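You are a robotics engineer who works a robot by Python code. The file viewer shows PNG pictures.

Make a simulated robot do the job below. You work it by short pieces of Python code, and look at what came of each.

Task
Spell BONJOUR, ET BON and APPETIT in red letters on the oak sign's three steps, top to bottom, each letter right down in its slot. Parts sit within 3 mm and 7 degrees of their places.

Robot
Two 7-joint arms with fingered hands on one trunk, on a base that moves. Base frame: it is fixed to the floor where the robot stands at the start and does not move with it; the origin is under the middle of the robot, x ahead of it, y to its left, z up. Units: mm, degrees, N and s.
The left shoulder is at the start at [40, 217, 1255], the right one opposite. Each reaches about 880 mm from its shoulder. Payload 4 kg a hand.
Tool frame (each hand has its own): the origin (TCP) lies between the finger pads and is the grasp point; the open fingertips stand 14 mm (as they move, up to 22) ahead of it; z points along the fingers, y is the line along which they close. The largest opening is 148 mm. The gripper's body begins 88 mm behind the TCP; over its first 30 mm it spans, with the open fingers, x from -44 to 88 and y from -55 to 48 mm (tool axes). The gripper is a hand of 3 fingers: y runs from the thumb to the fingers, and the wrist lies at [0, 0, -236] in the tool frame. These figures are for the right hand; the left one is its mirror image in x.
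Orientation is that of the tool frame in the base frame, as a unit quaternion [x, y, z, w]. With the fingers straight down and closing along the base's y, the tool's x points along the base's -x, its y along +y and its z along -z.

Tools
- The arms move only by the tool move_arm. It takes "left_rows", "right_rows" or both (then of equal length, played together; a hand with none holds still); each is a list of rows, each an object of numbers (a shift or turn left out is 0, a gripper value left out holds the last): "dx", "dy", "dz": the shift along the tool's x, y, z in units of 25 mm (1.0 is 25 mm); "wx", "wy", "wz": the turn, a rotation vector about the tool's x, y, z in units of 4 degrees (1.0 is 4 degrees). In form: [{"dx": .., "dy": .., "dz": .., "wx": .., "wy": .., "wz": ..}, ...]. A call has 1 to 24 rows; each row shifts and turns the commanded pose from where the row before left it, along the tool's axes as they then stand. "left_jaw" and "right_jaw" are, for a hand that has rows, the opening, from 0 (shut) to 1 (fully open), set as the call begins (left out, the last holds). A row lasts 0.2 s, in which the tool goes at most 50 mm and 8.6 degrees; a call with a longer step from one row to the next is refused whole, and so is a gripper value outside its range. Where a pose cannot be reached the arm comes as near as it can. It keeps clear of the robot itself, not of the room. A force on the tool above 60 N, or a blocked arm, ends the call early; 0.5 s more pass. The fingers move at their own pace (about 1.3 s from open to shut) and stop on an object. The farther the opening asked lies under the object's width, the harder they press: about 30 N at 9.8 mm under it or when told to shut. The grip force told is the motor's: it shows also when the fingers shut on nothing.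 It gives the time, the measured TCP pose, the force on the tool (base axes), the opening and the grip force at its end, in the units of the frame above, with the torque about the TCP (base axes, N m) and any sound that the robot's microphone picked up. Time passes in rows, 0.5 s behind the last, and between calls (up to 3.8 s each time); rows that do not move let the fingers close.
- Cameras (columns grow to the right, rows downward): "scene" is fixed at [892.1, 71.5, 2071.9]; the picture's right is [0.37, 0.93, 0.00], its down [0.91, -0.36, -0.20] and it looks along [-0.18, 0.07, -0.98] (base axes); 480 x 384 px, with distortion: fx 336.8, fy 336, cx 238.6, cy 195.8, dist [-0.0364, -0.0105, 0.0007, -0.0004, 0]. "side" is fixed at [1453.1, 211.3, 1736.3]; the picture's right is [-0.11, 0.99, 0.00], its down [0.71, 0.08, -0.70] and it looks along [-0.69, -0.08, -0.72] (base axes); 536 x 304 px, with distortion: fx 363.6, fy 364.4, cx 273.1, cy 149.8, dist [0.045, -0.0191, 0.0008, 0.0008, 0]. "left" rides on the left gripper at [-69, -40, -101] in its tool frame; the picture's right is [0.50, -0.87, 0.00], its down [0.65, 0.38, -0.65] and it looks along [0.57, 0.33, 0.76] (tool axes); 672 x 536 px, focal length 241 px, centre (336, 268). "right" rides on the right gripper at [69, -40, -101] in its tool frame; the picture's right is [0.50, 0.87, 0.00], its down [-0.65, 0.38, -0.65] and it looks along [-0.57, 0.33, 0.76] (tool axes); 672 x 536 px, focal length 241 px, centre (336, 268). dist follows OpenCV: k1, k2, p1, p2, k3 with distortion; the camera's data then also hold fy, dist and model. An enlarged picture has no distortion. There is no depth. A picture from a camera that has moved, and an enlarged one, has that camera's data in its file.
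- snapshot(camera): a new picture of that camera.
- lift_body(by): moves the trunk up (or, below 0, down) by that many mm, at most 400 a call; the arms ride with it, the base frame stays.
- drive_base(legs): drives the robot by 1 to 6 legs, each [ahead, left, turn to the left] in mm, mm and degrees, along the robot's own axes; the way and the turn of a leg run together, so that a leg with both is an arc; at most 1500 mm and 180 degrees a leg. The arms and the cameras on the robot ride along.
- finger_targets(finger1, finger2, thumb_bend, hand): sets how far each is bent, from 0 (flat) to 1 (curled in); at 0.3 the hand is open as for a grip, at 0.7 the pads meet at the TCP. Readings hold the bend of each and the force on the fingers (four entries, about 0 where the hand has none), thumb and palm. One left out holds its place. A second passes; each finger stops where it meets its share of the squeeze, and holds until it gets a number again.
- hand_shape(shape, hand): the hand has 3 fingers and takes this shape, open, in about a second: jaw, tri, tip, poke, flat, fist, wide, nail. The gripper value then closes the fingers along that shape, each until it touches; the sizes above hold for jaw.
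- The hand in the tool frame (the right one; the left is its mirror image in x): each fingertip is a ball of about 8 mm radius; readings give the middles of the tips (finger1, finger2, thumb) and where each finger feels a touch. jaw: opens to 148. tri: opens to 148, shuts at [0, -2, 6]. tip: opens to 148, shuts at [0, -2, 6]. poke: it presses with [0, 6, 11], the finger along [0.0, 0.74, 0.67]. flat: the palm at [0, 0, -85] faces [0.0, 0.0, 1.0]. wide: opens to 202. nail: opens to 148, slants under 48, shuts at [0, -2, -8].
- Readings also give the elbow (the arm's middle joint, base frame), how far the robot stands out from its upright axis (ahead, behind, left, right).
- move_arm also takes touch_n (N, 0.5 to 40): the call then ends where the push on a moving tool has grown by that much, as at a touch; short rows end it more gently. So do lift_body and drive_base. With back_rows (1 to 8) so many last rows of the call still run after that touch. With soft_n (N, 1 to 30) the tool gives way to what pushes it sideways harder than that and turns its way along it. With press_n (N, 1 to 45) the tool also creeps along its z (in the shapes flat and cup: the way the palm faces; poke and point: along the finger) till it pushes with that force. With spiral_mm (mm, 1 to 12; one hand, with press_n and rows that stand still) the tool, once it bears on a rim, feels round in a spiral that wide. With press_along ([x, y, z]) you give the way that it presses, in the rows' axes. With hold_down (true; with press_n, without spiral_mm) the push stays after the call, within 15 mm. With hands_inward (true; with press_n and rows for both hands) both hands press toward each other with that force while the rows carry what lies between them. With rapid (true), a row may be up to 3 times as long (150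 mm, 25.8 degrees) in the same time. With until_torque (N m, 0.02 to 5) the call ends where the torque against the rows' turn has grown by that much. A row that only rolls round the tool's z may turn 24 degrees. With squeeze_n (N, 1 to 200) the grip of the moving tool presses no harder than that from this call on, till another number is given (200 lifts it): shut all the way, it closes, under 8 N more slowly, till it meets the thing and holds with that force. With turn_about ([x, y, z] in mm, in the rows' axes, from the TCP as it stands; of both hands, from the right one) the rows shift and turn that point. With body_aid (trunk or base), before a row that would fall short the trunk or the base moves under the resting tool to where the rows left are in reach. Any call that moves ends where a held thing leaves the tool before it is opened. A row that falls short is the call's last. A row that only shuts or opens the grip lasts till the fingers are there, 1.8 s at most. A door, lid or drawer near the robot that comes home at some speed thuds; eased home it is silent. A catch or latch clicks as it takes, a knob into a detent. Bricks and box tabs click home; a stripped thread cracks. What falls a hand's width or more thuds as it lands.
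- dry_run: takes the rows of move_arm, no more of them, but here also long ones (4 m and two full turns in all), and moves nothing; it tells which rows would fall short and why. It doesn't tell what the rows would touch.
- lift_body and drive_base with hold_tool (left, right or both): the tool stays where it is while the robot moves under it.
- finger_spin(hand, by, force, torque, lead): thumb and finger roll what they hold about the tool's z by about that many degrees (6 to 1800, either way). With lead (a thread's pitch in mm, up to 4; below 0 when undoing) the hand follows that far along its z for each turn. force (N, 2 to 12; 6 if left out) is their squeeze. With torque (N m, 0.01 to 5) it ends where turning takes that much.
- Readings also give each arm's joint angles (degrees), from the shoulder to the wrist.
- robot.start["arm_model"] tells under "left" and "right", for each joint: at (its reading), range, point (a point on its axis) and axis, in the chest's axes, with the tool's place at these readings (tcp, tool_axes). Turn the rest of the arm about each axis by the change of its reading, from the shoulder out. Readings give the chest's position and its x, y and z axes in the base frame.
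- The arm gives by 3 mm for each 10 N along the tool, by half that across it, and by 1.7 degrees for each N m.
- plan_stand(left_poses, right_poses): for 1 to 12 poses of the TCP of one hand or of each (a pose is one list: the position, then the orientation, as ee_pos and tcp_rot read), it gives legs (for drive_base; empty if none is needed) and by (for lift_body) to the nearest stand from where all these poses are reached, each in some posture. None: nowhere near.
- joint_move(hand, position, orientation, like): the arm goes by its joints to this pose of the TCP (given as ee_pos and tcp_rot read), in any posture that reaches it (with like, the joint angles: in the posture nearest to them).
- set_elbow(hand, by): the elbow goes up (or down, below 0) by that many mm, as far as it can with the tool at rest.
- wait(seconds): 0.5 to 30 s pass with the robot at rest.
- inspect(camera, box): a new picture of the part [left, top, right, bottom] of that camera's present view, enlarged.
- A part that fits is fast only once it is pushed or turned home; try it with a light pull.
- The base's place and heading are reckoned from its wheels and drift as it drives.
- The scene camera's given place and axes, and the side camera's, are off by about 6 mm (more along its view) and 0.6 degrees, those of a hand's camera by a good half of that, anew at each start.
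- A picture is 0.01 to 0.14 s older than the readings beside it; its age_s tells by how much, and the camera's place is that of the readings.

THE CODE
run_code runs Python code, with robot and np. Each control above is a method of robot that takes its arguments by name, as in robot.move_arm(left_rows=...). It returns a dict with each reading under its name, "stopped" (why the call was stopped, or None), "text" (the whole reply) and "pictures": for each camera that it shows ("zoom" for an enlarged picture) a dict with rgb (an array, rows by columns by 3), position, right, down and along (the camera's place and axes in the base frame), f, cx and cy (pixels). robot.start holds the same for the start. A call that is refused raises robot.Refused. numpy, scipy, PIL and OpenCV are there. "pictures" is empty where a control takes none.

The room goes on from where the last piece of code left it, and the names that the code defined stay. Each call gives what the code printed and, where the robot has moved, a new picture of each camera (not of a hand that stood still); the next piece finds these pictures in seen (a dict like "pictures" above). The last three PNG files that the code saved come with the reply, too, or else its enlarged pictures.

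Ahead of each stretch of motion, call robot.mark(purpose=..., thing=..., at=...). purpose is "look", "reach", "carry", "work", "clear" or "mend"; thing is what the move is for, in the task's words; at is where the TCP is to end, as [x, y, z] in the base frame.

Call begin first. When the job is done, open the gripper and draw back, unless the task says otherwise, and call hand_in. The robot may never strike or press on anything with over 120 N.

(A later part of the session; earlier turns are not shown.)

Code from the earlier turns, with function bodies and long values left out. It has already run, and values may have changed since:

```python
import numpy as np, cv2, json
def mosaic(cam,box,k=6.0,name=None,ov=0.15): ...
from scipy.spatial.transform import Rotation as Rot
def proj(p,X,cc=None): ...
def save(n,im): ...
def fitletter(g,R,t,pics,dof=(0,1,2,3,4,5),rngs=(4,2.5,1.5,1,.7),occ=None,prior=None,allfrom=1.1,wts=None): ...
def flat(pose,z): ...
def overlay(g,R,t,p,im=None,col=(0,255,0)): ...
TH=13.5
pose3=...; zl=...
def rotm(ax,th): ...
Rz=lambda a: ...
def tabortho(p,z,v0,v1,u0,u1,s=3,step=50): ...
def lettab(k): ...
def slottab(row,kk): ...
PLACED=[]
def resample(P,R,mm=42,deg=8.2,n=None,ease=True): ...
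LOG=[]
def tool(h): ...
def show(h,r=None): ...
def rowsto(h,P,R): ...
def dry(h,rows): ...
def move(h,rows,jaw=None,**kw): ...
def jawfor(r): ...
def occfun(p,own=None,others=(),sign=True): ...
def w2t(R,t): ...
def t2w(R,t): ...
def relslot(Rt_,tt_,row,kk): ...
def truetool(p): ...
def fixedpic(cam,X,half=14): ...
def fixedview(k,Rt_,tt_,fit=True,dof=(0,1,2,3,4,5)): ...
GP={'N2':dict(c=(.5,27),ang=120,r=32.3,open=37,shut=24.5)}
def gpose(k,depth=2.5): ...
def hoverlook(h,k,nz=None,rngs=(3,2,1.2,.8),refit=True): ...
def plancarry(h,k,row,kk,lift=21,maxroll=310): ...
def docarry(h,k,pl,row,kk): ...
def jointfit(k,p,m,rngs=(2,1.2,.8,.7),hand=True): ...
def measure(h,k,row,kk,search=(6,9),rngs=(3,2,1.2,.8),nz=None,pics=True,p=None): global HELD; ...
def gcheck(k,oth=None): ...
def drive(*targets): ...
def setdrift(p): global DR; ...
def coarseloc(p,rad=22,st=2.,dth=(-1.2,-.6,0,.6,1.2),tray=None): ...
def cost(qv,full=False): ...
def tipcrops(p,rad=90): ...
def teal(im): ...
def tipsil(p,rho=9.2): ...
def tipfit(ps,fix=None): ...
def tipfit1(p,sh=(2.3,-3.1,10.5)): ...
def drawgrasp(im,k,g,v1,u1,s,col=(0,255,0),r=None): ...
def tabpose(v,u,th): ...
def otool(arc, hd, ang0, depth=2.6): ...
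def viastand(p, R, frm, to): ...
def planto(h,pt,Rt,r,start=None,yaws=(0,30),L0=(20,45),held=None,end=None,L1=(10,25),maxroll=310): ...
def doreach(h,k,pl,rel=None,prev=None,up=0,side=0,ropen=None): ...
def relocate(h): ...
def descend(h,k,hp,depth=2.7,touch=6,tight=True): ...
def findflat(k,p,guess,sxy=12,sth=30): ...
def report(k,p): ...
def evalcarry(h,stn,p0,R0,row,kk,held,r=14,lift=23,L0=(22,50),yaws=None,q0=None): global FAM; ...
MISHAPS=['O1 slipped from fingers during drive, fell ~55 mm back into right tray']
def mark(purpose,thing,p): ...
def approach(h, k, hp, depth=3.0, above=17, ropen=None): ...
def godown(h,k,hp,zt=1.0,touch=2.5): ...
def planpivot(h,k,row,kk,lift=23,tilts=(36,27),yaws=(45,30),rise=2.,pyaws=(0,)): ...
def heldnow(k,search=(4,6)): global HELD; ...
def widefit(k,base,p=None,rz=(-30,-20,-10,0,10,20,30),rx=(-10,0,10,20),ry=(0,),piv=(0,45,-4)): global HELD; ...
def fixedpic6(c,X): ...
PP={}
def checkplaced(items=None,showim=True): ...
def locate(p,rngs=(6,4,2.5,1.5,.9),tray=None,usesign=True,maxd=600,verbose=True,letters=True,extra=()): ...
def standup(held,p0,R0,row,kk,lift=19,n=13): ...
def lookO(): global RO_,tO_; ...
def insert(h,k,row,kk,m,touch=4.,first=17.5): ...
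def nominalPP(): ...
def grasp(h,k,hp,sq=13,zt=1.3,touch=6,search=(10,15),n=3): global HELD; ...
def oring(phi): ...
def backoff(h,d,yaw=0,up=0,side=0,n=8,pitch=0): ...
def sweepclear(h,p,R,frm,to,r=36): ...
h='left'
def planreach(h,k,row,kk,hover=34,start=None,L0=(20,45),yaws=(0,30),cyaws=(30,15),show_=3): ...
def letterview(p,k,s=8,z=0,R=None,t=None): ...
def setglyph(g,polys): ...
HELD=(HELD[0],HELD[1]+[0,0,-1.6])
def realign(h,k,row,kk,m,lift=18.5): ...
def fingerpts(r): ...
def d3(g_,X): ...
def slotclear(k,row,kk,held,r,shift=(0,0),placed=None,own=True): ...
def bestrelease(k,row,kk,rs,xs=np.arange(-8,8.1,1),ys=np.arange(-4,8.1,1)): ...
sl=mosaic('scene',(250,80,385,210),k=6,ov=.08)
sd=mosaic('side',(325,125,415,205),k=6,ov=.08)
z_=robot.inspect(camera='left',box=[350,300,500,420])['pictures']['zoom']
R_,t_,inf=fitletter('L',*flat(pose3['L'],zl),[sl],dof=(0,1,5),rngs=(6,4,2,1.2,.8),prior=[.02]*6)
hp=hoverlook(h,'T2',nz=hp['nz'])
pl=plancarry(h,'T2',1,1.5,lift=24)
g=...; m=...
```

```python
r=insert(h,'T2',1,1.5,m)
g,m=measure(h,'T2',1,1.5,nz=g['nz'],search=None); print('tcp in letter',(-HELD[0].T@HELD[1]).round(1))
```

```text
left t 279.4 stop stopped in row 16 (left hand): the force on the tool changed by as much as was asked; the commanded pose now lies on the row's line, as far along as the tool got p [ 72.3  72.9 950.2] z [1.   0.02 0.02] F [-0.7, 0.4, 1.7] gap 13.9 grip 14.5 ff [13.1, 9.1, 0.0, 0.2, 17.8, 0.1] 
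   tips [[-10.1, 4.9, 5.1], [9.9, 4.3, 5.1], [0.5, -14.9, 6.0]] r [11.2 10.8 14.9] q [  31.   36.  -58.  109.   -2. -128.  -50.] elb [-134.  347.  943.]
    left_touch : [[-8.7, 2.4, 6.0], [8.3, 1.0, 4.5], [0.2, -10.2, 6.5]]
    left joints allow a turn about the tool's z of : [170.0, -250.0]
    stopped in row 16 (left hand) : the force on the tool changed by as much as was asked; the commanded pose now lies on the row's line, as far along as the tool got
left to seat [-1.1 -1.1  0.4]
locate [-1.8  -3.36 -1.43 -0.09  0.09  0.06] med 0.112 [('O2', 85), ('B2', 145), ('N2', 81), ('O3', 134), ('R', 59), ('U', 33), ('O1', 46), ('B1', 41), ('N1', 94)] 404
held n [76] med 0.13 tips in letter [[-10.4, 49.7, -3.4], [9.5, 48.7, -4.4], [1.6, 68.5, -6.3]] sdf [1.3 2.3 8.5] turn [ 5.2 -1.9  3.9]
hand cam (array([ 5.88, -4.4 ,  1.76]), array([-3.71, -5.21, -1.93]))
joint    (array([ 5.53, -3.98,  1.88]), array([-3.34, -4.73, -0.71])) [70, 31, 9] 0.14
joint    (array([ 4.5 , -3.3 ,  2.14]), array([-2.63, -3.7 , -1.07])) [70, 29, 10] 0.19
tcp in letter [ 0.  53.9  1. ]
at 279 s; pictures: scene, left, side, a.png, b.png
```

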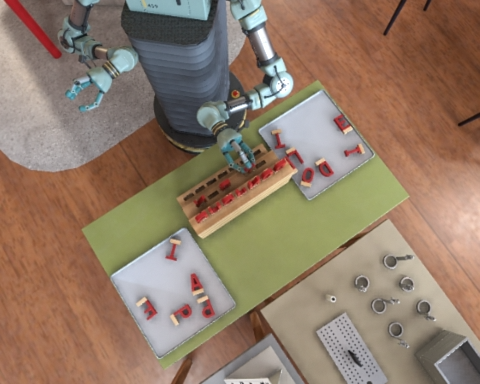

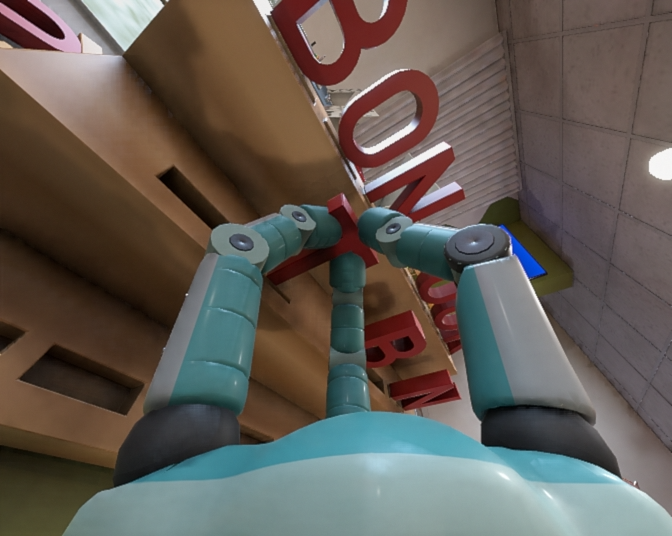

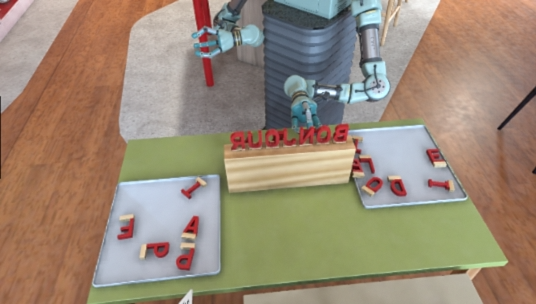

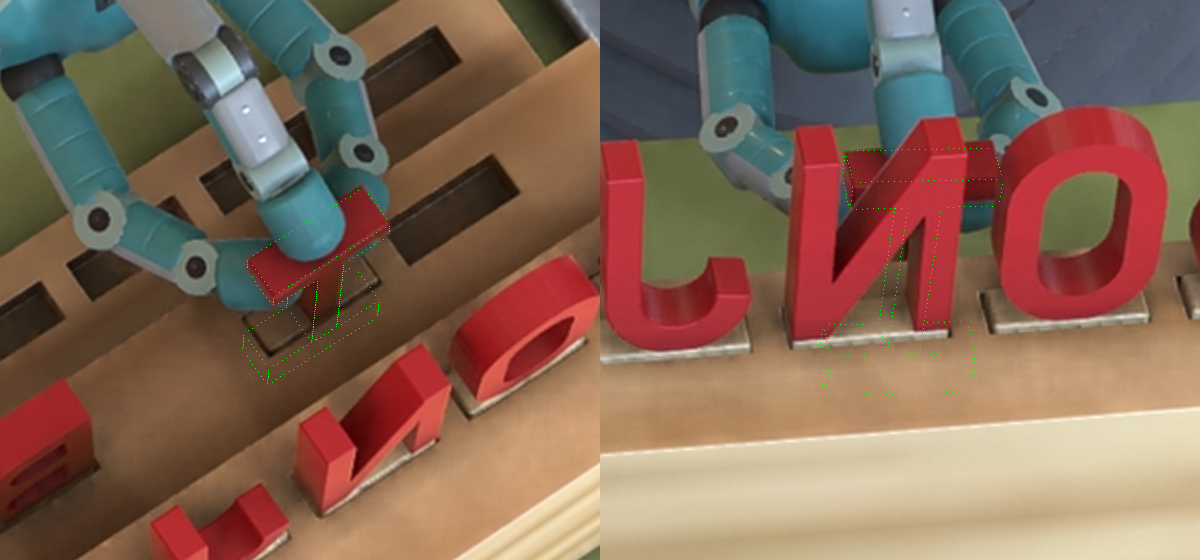

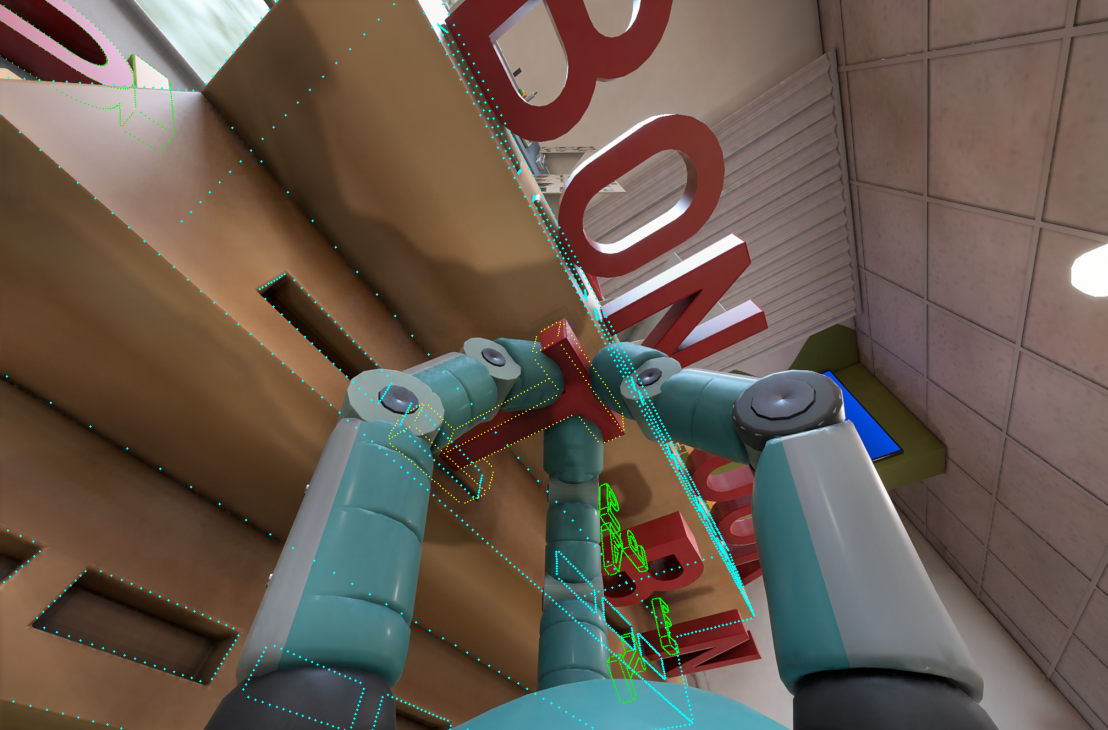

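```python
def seatcheck(h,k,row,kk,g):
    global HELD
    Rb,tb=slottab(row,kk); R,t=t2w(Rb,tb+[0,0,2]); ps=[fixedpic(c,t+R@[0,15,0]) for c in('scene','side')]; tp,tR=truetool(g); tRw,tpw=t2w(tR,tp)
    oc=occfun(dict(tool=(tpw,tRw),tips=g['tips'],dr=np.zeros(4)),None,list(PP.items()),True)
    R,t,inf=fitletter(k[0],R,t,[g]+ps,rngs=(2,1.2,.8,.7),occ=oc,prior=(.2,.05,.2,.4,.4,.4)); m=w2t(R,t); HELD=(tR.T@m[0],tR.T@(m[1]-tp))
    e,w=relslot(*m,row,kk); print('seat',e.round(1),w.round(1),inf['n'],round(inf['med'],2),'tcp in letter',(-HELD[0].T@HELD[1]).round(1)); save('a',fixedview(k,*m,False)[2]); return m
def doreach(h,k,pl,rel=None,prev=None,up=0,side=0,ropen=None):
    Pr,Rr=resample(pl['P'],pl['R']); ro=ropen or GP[k]['open']; jo=jawfor(ro); p0,R0=tool(h); sh=np.array([0,side,up],float); pre=0
    if rel is not None:
        Pr=Pr+np.outer(np.clip(np.linspace(1.6,-.6,len(Pr)),0,1),sh); head=[p0,p0]+([p0+sh] if np.linalg.norm(sh)>.4 else []); pre=len(head); Pr=np.vstack(head+[Pr]); Rr=np.concatenate([[R0]*pre,Rr])
    rows=rowsto(h,Pr,Rr)
    if rel is not None:
        n=len(rows); same=abs(rel-ro)<=1.3; c=n if (same and n<=24) else max(pre+4,n-24)
        if n>36: c=n//2
        if c==n: mark('reach','letter '+k[0],Pr[-1])
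        else: mark('clear','letter '+prev[0],Pr[c-1])
        r=move(h,rows[:c],jo if same else jawfor(rel)); rows=rows[c:]
        if r['stopped']: show(h,r); return r
    while rows:
        mark('reach','letter '+k[0],Pr[-1]); c=len(rows) if len(rows)<=24 else len(rows)//2
        r=move(h,rows[:c],jo); rows=rows[c:]
        if r['stopped']: break
    show(h,r); print('err',(tool(h)[0]-Pr[-1]).round(1)); return r
m=seatcheck(h,'T2',1,1.5,g); PLACED.append(('T2',1,1.5)); nominalPP()
bestrelease('T2',1,1.5,(19.5,21),xs=np.arange(-3,3.1,.5),ys=np.arange(-4,3.1,.5))
GP['O2']=oring(4); gcheck('O2'); o=planreach(h,'O2',1,-1.5,yaws=(0,20),cyaws=(30,15),show_=5)
```

```text
seat [-1.2  0.5  2.3] [ 0.4  0.5 -0. ] [78, 34, 12] 0.09 tcp in letter [-0.  52.4  0.5]
19.5 (np.float64(0.0), np.float64(-2.0)) {'own': [2.0, 1.7, 1.8], 'step': [20.7, 21.6, 63.8]}
21 (np.float64(0.0), np.float64(-2.5)) {'own': [3.2, 3.0, 2.8], 'step': [19.8, 20.7, 64.8]}
O2 open tips [[-0.1, 39.0], [-14.0, 67.6], [17.8, 65.4]] own [2.7 3.  3. ] tray [36.6  4.8  2.2] contacts [[0.0, 45.0, 13.0, 0.0], [-9.0, 65.0, 13.0, 33.0], [13.0, 63.0, 13.0, 36.0]]
cost 11185 | reach yaw 20 roll 56 m 8 j 16 viol 4 n 18 [  44.   52.  -18.   58.   94. -125. -163.] | carry yaw 30 roll -231 m 2 j 18 [  49.   18.  -67.   85.    4. -126.  127.] 
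    dry None | all None
cam 124 ok
at 279 s; pictures: scene, side, a.png
```

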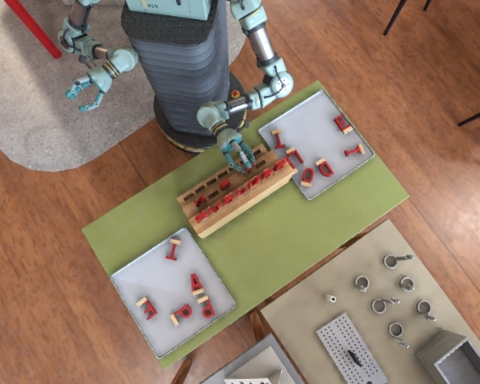

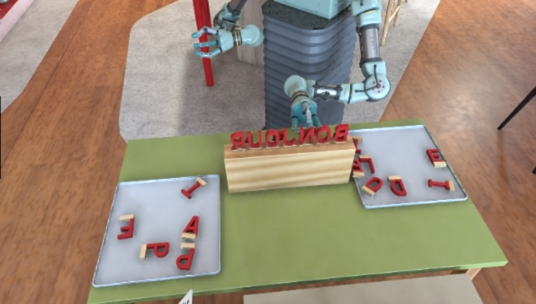

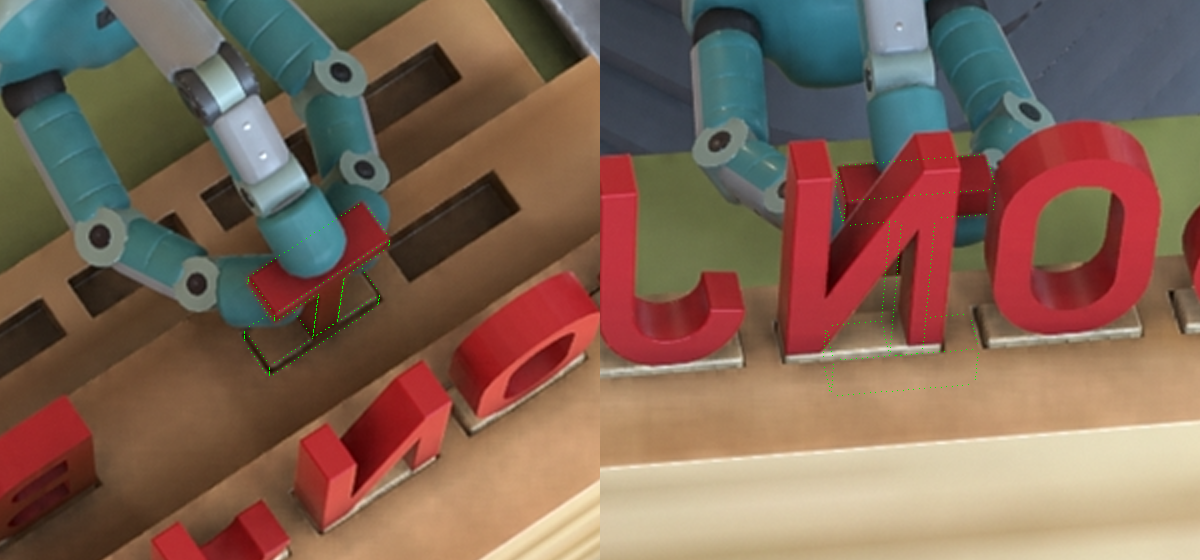

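```python
YAW=o[0][2]; r=doreach(h,'O2',o[0][1],rel=20.5,prev='T2',up=-2)
checkplaced(); nominalPP()
if not r['stopped']: hp=hoverlook(h,'O2',rngs=(4,3,2,1.2,.8)); report('O2',hp)
```

```text
left t 286.5 stop None p [185.4 296.2 850.8] z [ 0. -0. -1.] F [0.9, 0.9, 0.2] gap 20.9 grip 0.1 ff [0.0, 0.0, 0.0, 0.0, 0.0, 0.0] 
   tips [[-15.4, 8.8, 5.5], [15.9, 9.2, 5.6], [-0.1, -19.3, 5.5]] r [17.7 18.4 19.3] q [  58.   64.  -58.   62.  109. -103. -166.] elb [ -55.  443. 1118.]
    left joints allow a turn about the tool's z of : [0.0, -340.0]
err [-0.8 -0.  -2.5]
placed T2 [ 0.7 -0.4  1.9] [-0.4 -1.2  0.3] [77] 0.08
locate [-1.68 -0.48 -0.9   0.15  0.08  0.13] med 0.206 [('I', 94), ('D', 286), ('O2', 278), ('L', 44), ('E2', 326), ('T3', 57)] 77
letter refit [279] [ 0.05 -0.02  0.13] 0.16
true-read [1.1  1.56 0.19] [-0.14 -0.16 -0.04]
O2 at [221.  250.5 816.8] heading 128.5 tips in letter [[18.4, 66.0, 28.6], [-12.8, 68.8, 28.5], [1.0, 39.1, 28.8]] tcp [ 2.4 58.4 34.2]
at 286 s; pictures: scene, left, side, c.png, a.png
```

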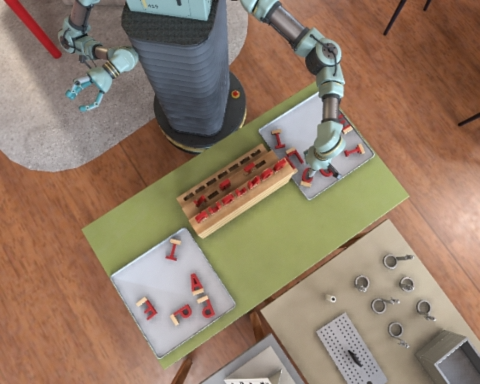

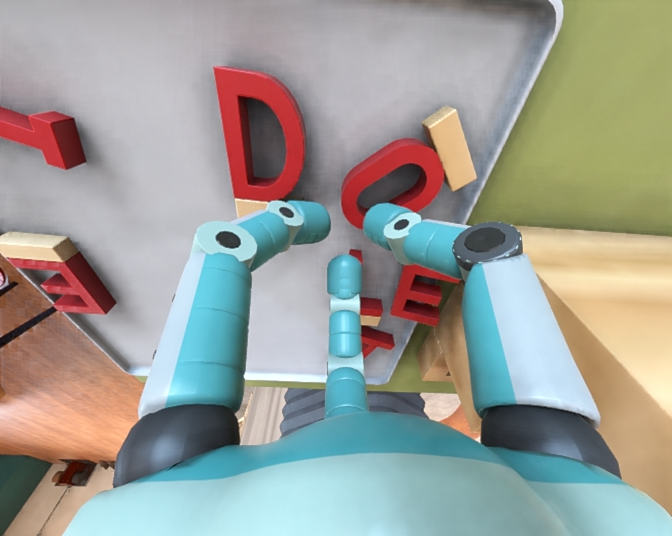

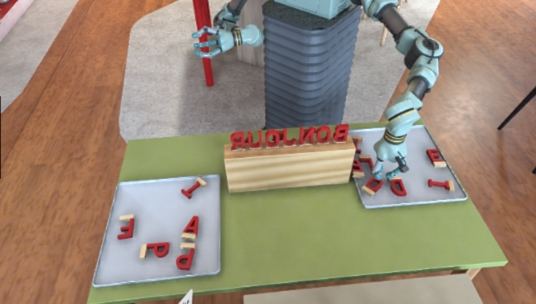

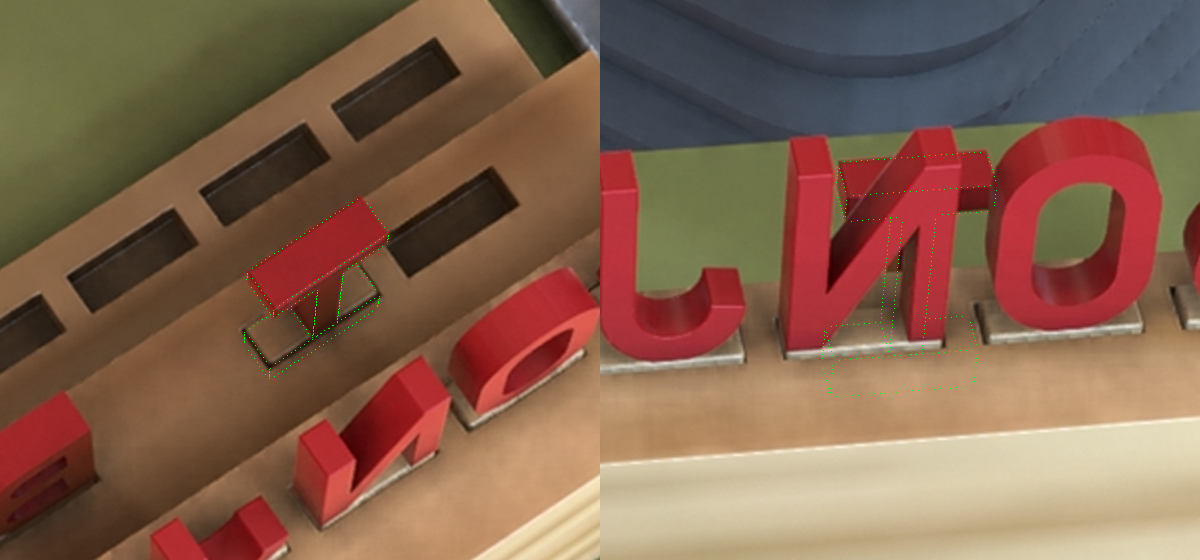

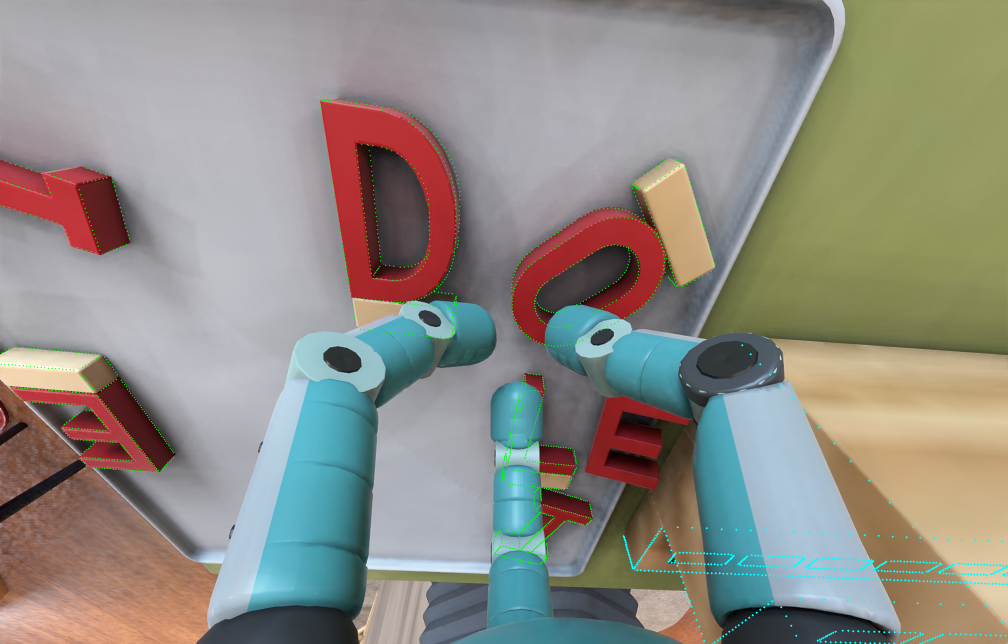

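```python
FLIP=np.diag([-1.,1,-1]); res=[]
for tl_ in(10,16):
    for v_ in(151,155):
        Rt_=rotm(np.array([1.,0,0]),np.radians(-tl_))@Rz(90)@FLIP; tt_=np.array([v_,228.,808.5])
        R_,t_,inf=fitletter('E',*t2w(Rt_,tt_),[hp,sd,sl],rngs=(6,4,2.5,1.5,1,.8),occ=occfun(hp,None,[('L',flat(pose3['L'],zl))],True),prior=[.02]*6); res.append((sum(inf['n'])*np.exp(-3*inf['med']),R_,t_,inf))
_,R_,t_,inf=max(res,key=lambda x:x[0]); EF=w2t(R_,t_); print(inf['n'],inf['med'],EF[1].round(1),EF[0].round(3))
im=hp['rgb'].copy(); overlay('E',R_,t_,hp,im); save('c',im[650:1150,1000:1500])
GP['O2']=oring(1.5); gcheck('O2'); pt,Rt=gpose('O2',1.); Ra,ta=lettab('O2'); print(dry(h,rowsto(h,np.array([ta+Ra@pt]),[Ra@Rt])))
r=grasp(h,'O2',hp,16,zt=1.0)
```

```text
[141, 166, 95] 0.14341318331030872 [152.7 228.  809.3] [[ 0.03 -1.    0.  ]
 [-0.96 -0.03 -0.28]
 [ 0.28  0.01 -0.96]]
O2 open tips [[-0.0, 39.0], [-15.2, 67.0], [16.6, 66.2]] own [3. 3. 3.] tray [36.6  4.   1.4] contacts [[0.0, 45.0, 13.0, 0.0], [-11.0, 64.0, 13.0, 36.0], [12.0, 64.0, 13.0, 38.0]]
None
err above [-0.4  0.9  1.1]
left t 289.1 stop None p [185.2 293.4 817.6] z [-0.    0.01 -1.  ] F [0.4, 1.0, 4.6] gap 21.1 grip 0.0 ff [0.0, 1.2, 0.0, 0.0, 2.6, 0.0] 
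   tips [[-15.4, 8.8, 5.5], [15.9, 9.2, 5.6], [0.1, -18.0, 5.5]] r [17.7 18.4 18. ] q [  55.   61.  -58.   58.  106.  -99. -166.] elb [ -54.  435. 1103.]
    left_touch : [None, [18.3, 7.9, 12.8], [-0.4, -19.5, 15.5]]
    left joints allow a turn about the tool's z of : [0.0, -340.0]
err [ 0.7 -0.8 -0. ]
left t 290.4 stop None p [185.6 295.  817.6] z [ 0.  0. -1.] F [0.7, -0.1, 2.3] gap 13.9 grip 15.7 ff [10.6, 10.2, 0.0, 0.1, 17.7, 0.1] 
   tips [[-6.8, 7.3, 3.5], [5.5, 7.0, 2.9], [0.6, -12.9, 5.0]] r [10.   8.9 12.9] q [  55.   61.  -58.   58.  106.  -98. -166.] elb [ -56.  433. 1103.]
    left_mean force : [0.44, -0.39, 3.45]
    left_touch : [[-5.5, 2.1, 2.9], [4.0, 2.0, 3.0], [1.4, -9.3, 5.8]]
    right_mean force : [0.11, 0.08, 0.03]
    left joints allow a turn about the tool's z of : [0.0, -340.0]
TCP above face 1.0
held n [151] med 0.05 tips in letter [[8.6, 65.2, -6.9], [-3.7, 65.0, -6.2], [1.1, 45.0, -7.9]] sdf [6.6 5.3 5.9] turn [ 1.2 -0.5 -1.2]
at 290 s; pictures: scene, left, side, c.png, b.png
```

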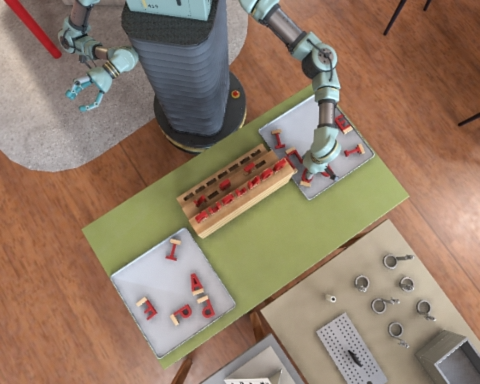

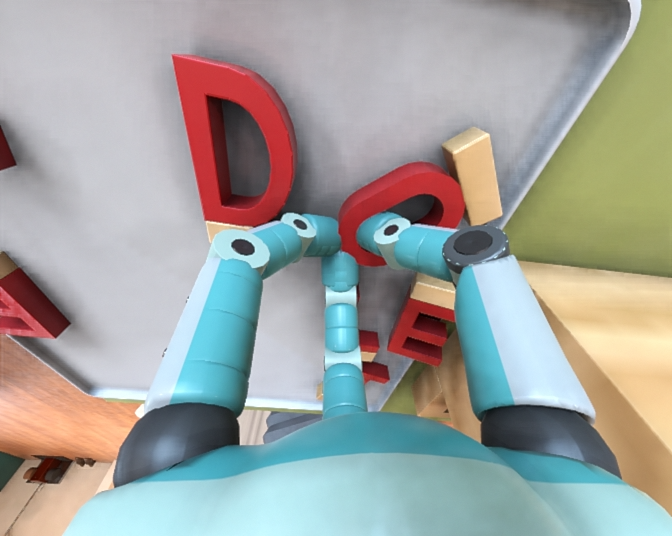

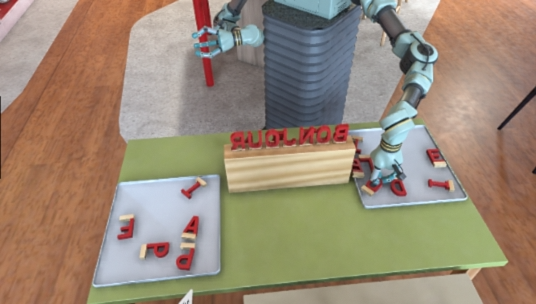

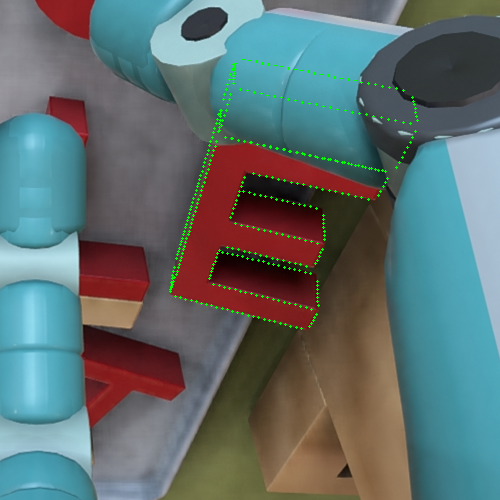

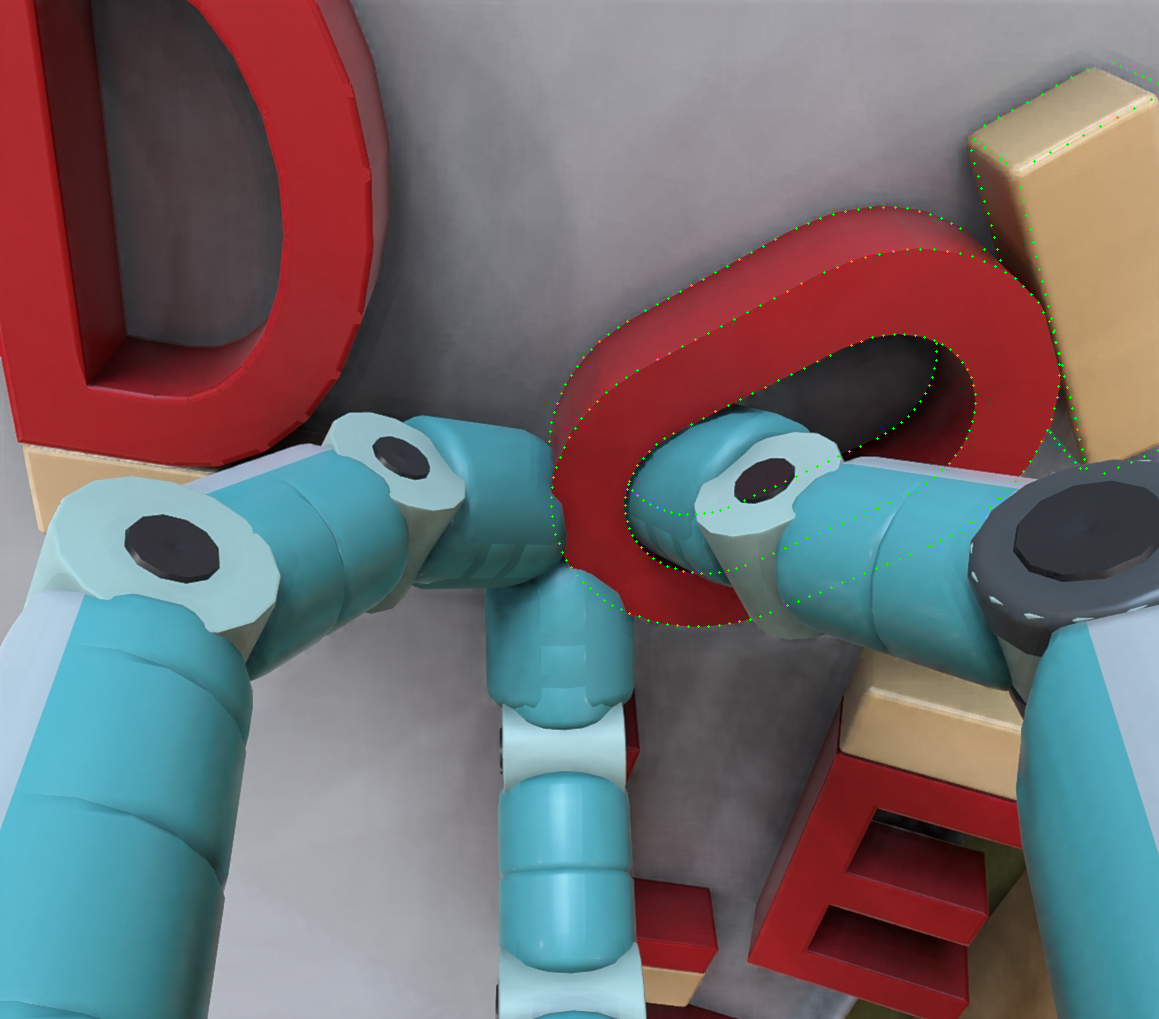

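```python
pl=plancarry(h,'O2',1,-1.5,lift=25)
if pl is not None:
    r=docarry(h,'O2',pl,1,-1.5)
    if not r['stopped']: g,m=measure(h,'O2',1,-1.5,rngs=(4,3,2,1.2,.8))
```

```text
carry roll -233 len 555 m 4 jump 20 viol 2 [  50.   18.  -67.   85.    7. -127.  131.] dry: None
rows 32 err [ 0.9 -2.3 -2.2] [ 0.2  -0.07  0.07]
left t 298.7 stop None p [ 78.3 -80.6 976.6] z [ 1.    0.01 -0.02] F [1.1, -0.2, -0.8] gap 14.6 grip 12.5 ff [7.5, 8.2, 0.0, 0.1, 16.0, 0.0] 
   tips [[-7.9, 5.2, 4.1], [6.7, 5.4, 2.6], [0.4, -14.0, 5.0]] r [ 9.5  8.6 14. ] q [  52.   19.  -69.   86.   11. -130.  134.] elb [-121.  196.  987.]
    left_touch : [[-5.5, 0.7, 3.5], [6.6, 0.4, 5.2], [0.4, -9.9, 4.6]]
    left joints allow a turn about the tool's z of : [360.0, -90.0]
locate [ 0.75 -0.51 -0.53 -0.09 -0.08 -0.18] med 0.132 [('B2', 47), ('N2', 70), ('J', 39), ('O3', 32), ('R', 152), ('U', 67), ('B1', 18), ('N1', 128)] 127
held n [136] med 0.08 tips in letter [[10.4, 63.2, -9.2], [-4.2, 63.7, -8.2], [1.8, 44.1, -7.9]] sdf [5.5 4.2 6.5] turn [6.  2.3 0.5]
hand cam (array([ 7.02, -2.28, 22.11]), array([-0.43, -6.28,  2.39]))
joint    (array([ 7.4 , -2.11, 21.76]), array([-0.98, -4.79,  1.9 ])) [134, 47, 28] 0.24
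joint    (array([ 4.48, -3.24, 22.64]), array([ -3.81,  -7.01, -14.68])) [144, 74, 25] 0.3
at 299 s; pictures: scene, left, side, a.png, b.png
```

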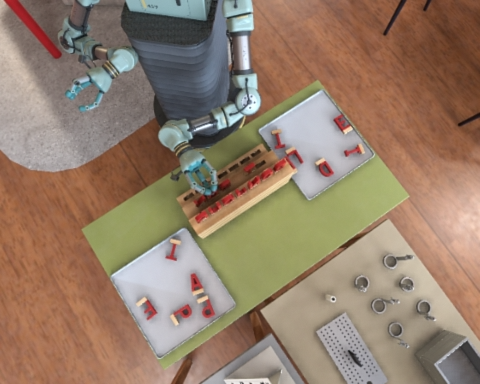

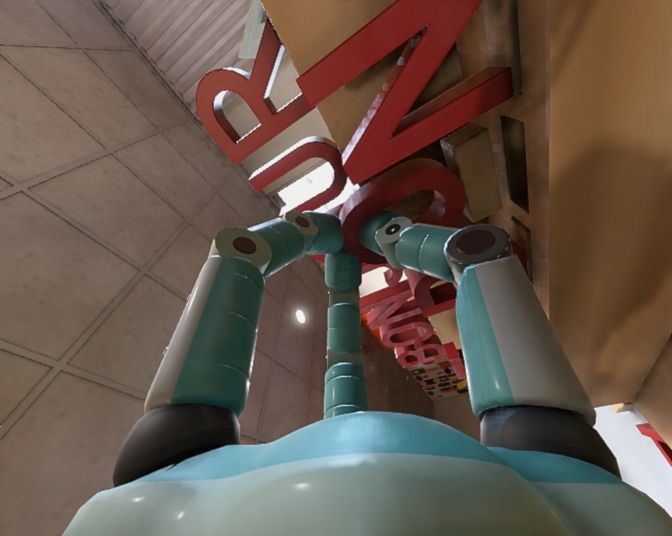

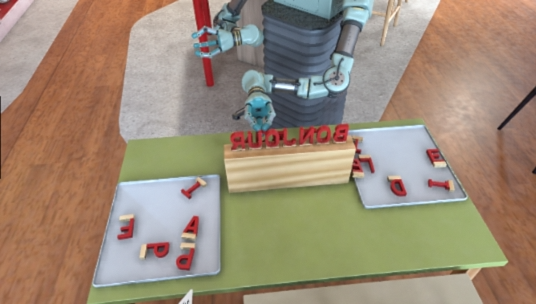

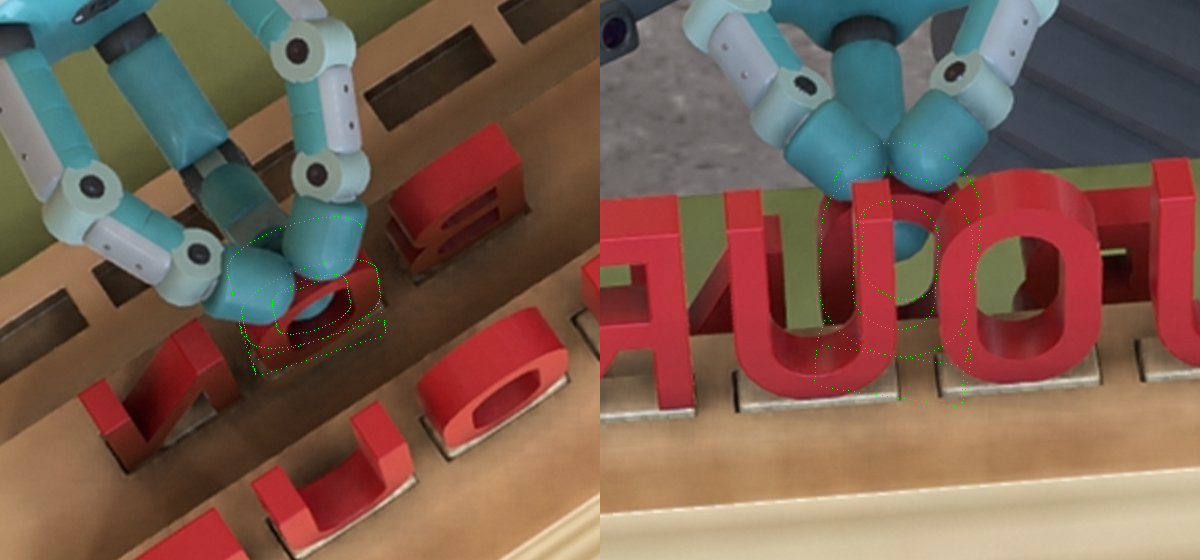

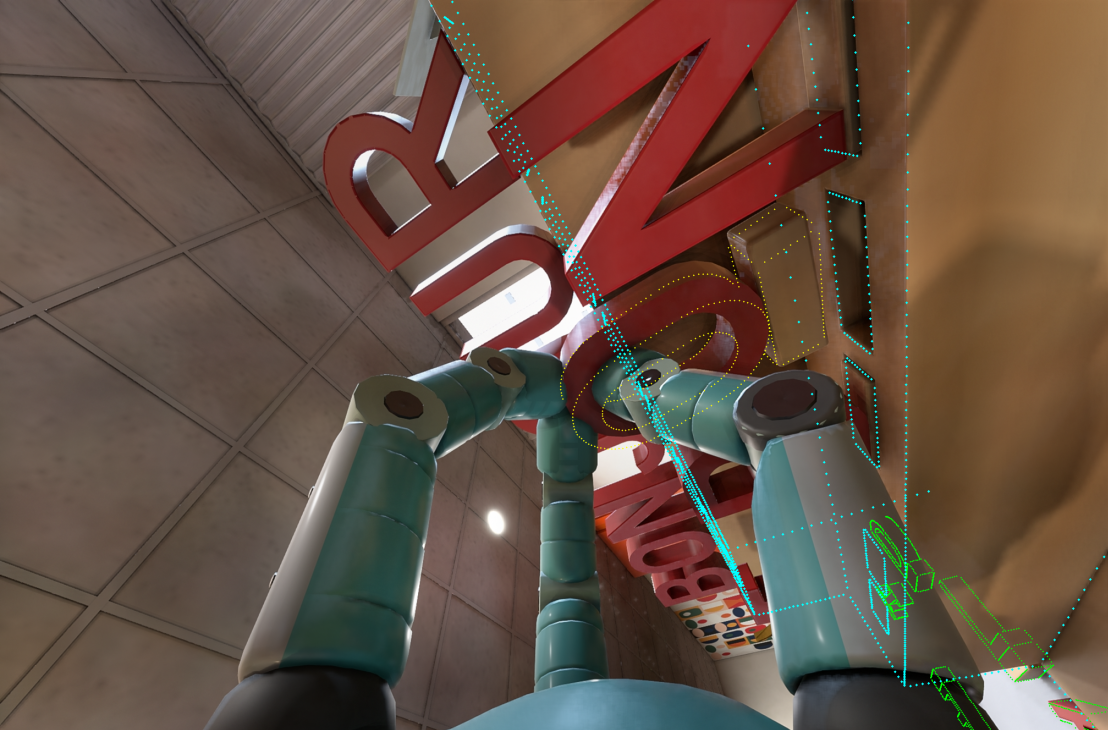

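```python
import inspect
k='O2';row,kk=1,-1.5
Rb,tb=slottab(row,kk); c0=np.array([0,-14,-TH/2])
def fromrel(e,w):
    R=Rot.from_rotvec(np.radians(w)).as_matrix()@Rb; return R,tb+Rb@c0+np.array(e)-R@c0
res=[]
for e,w in [((7,-2.2,22),(-1,-5,2)),((4,-2,22),(0,-2,0)),((7,0,22),(0,-5,5)),((7,-4,22),(0,-5,-4)),((10,-2,22),(-3,-8,2)),((5,0,22),(3,-4,2))]:
    mm,inf=jointfit(k,g,fromrel(e,w),rngs=(2.5,1.8,1.2,.8,.7)); res.append((mm,inf)); print(e,w,'->',[x.round(1) for x in relslot(*mm,row,kk)],inf['n'],round(inf['med'],3))
mm,inf=max(res,key=lambda x:sum(x[1]['n'])*np.exp(-x[1]['med']*2))
save('a',fixedview(k,*mm,False)[2]); im=g['rgb'].copy(); overlay('O',*t2w(*mm),g,im); save('b',im[300:1200,500:1500])
```

```text
(7, -2.2, 22) (-1, -5, 2) -> [array([ 5.5, -2.8, 21.5]), array([-1.8, -1.8,  1.4])] [129, 48, 31] 0.239
(4, -2, 22) (0, -2, 0) -> [array([ 2.6, -2.4, 22. ]), array([-1.5,  0.6, -2.2])] [90, 84, 34] 0.249
(7, 0, 22) (0, -5, 5) -> [array([ 2.5, -2.5, 21.8]), array([-1.7,  1.4,  2.3])] [109, 86, 28] 0.296
(7, -4, 22) (0, -5, -4) -> [array([ 7.7, -2. , 21.6]), array([-1. , -4.6,  1.5])] [128, 47, 30] 0.224
(10, -2, 22) (-3, -8, 2) -> [array([ 7.3, -2.2, 21.8]), array([-1. , -4.5,  1.6])] [128, 33, 35] 0.207
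(5, 0, 22) (3, -4, 2) -> [array([ 3.6, -2.5, 22.2]), array([-1.8, -2.3, -3. ])] [98, 75, 33] 0.231
at 299 s; pictures: a.png, b.png
```

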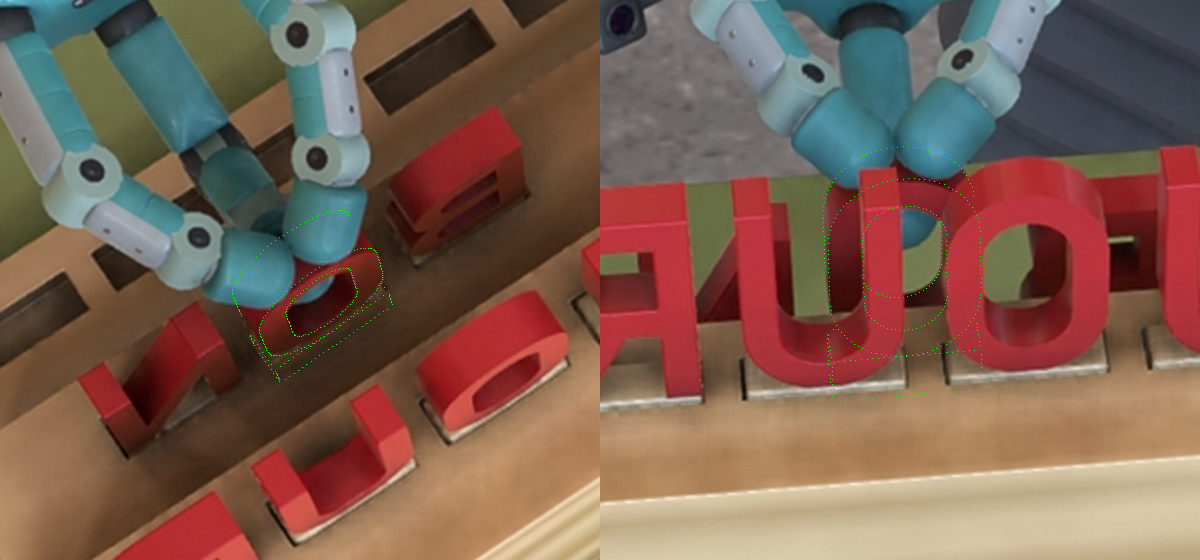

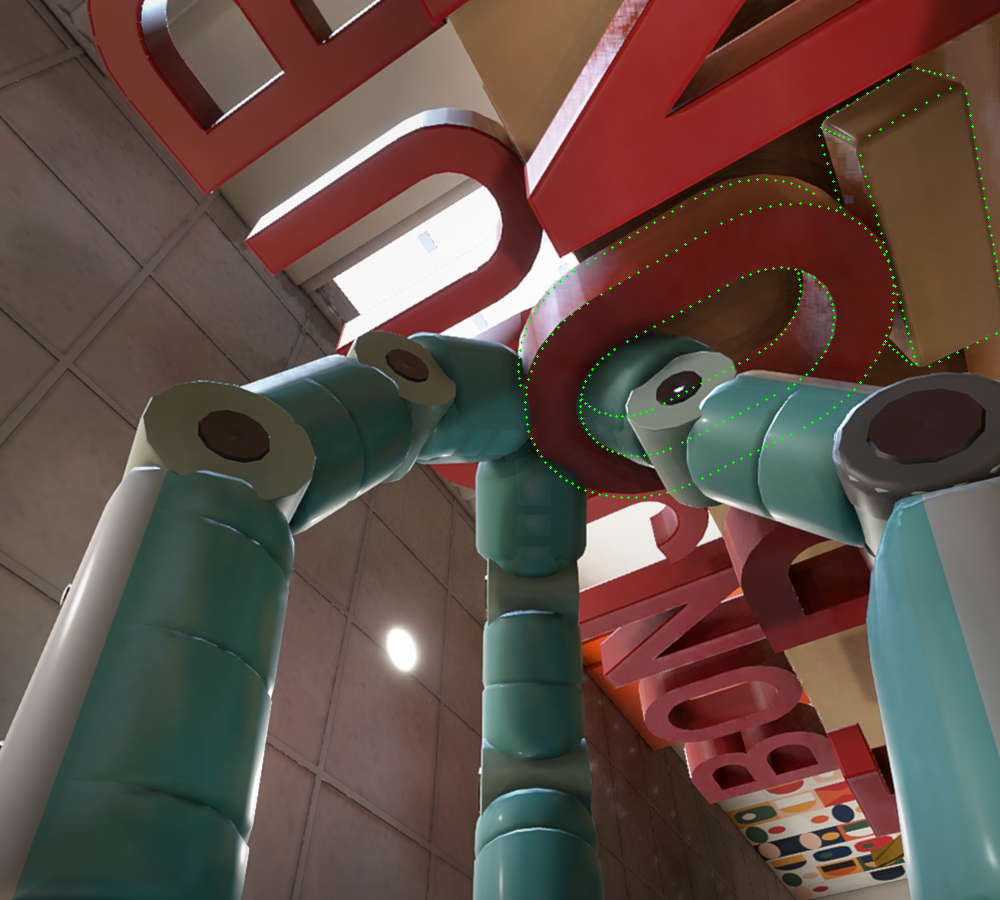

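```python
R_,t_=t2w(*mm); ps=fixedpic('scene',t_+R_@[0,15,0]); 
def gam(im,g_=.55): return (255*(im/255.)**g_).astype(np.uint8)
im=cv2.resize(ps['rgb'],None,fx=4,fy=4,interpolation=cv2.INTER_CUBIC); q=dict(ps,f=ps['f']*4,cx=ps['cx']*4+1.5,cy=ps['cy']*4+1.5,rgb=im)
c=proj(q,t_+R_@[0,15,0])[0].astype(int); ims=[gam(im)[c[1]-280:c[1]+280,c[0]-300:c[0]+300]]
for i in(3,1):
    i2=gam(im).copy(); overlay('O',*t2w(*res[i][0]),q,i2); ims.append(cv2.dilate(i2,np.ones((1,1)))[c[1]-280:c[1]+280,c[0]-300:c[0]+300])
save('a',np.hstack(ims))
z=robot.inspect(camera='left',box=[400,100,540,240])['pictures']['zoom']; z=dict(z); print(z['rgb'].shape)
ims=[]
for i in(3,1):
    i2=gam(g['rgb'],.7).copy(); overlay('O',*t2w(*res[i][0]),g,i2); ims.append(cv2.resize(i2[320:850,980:1560],None,fx=1.6,fy=1.6))
save('b',np.hstack(ims)); save('c',gam(z['rgb'],.7))
```

```text
(536, 672, 3)
at 299 s; pictures: a.png, b.png, c.png
```

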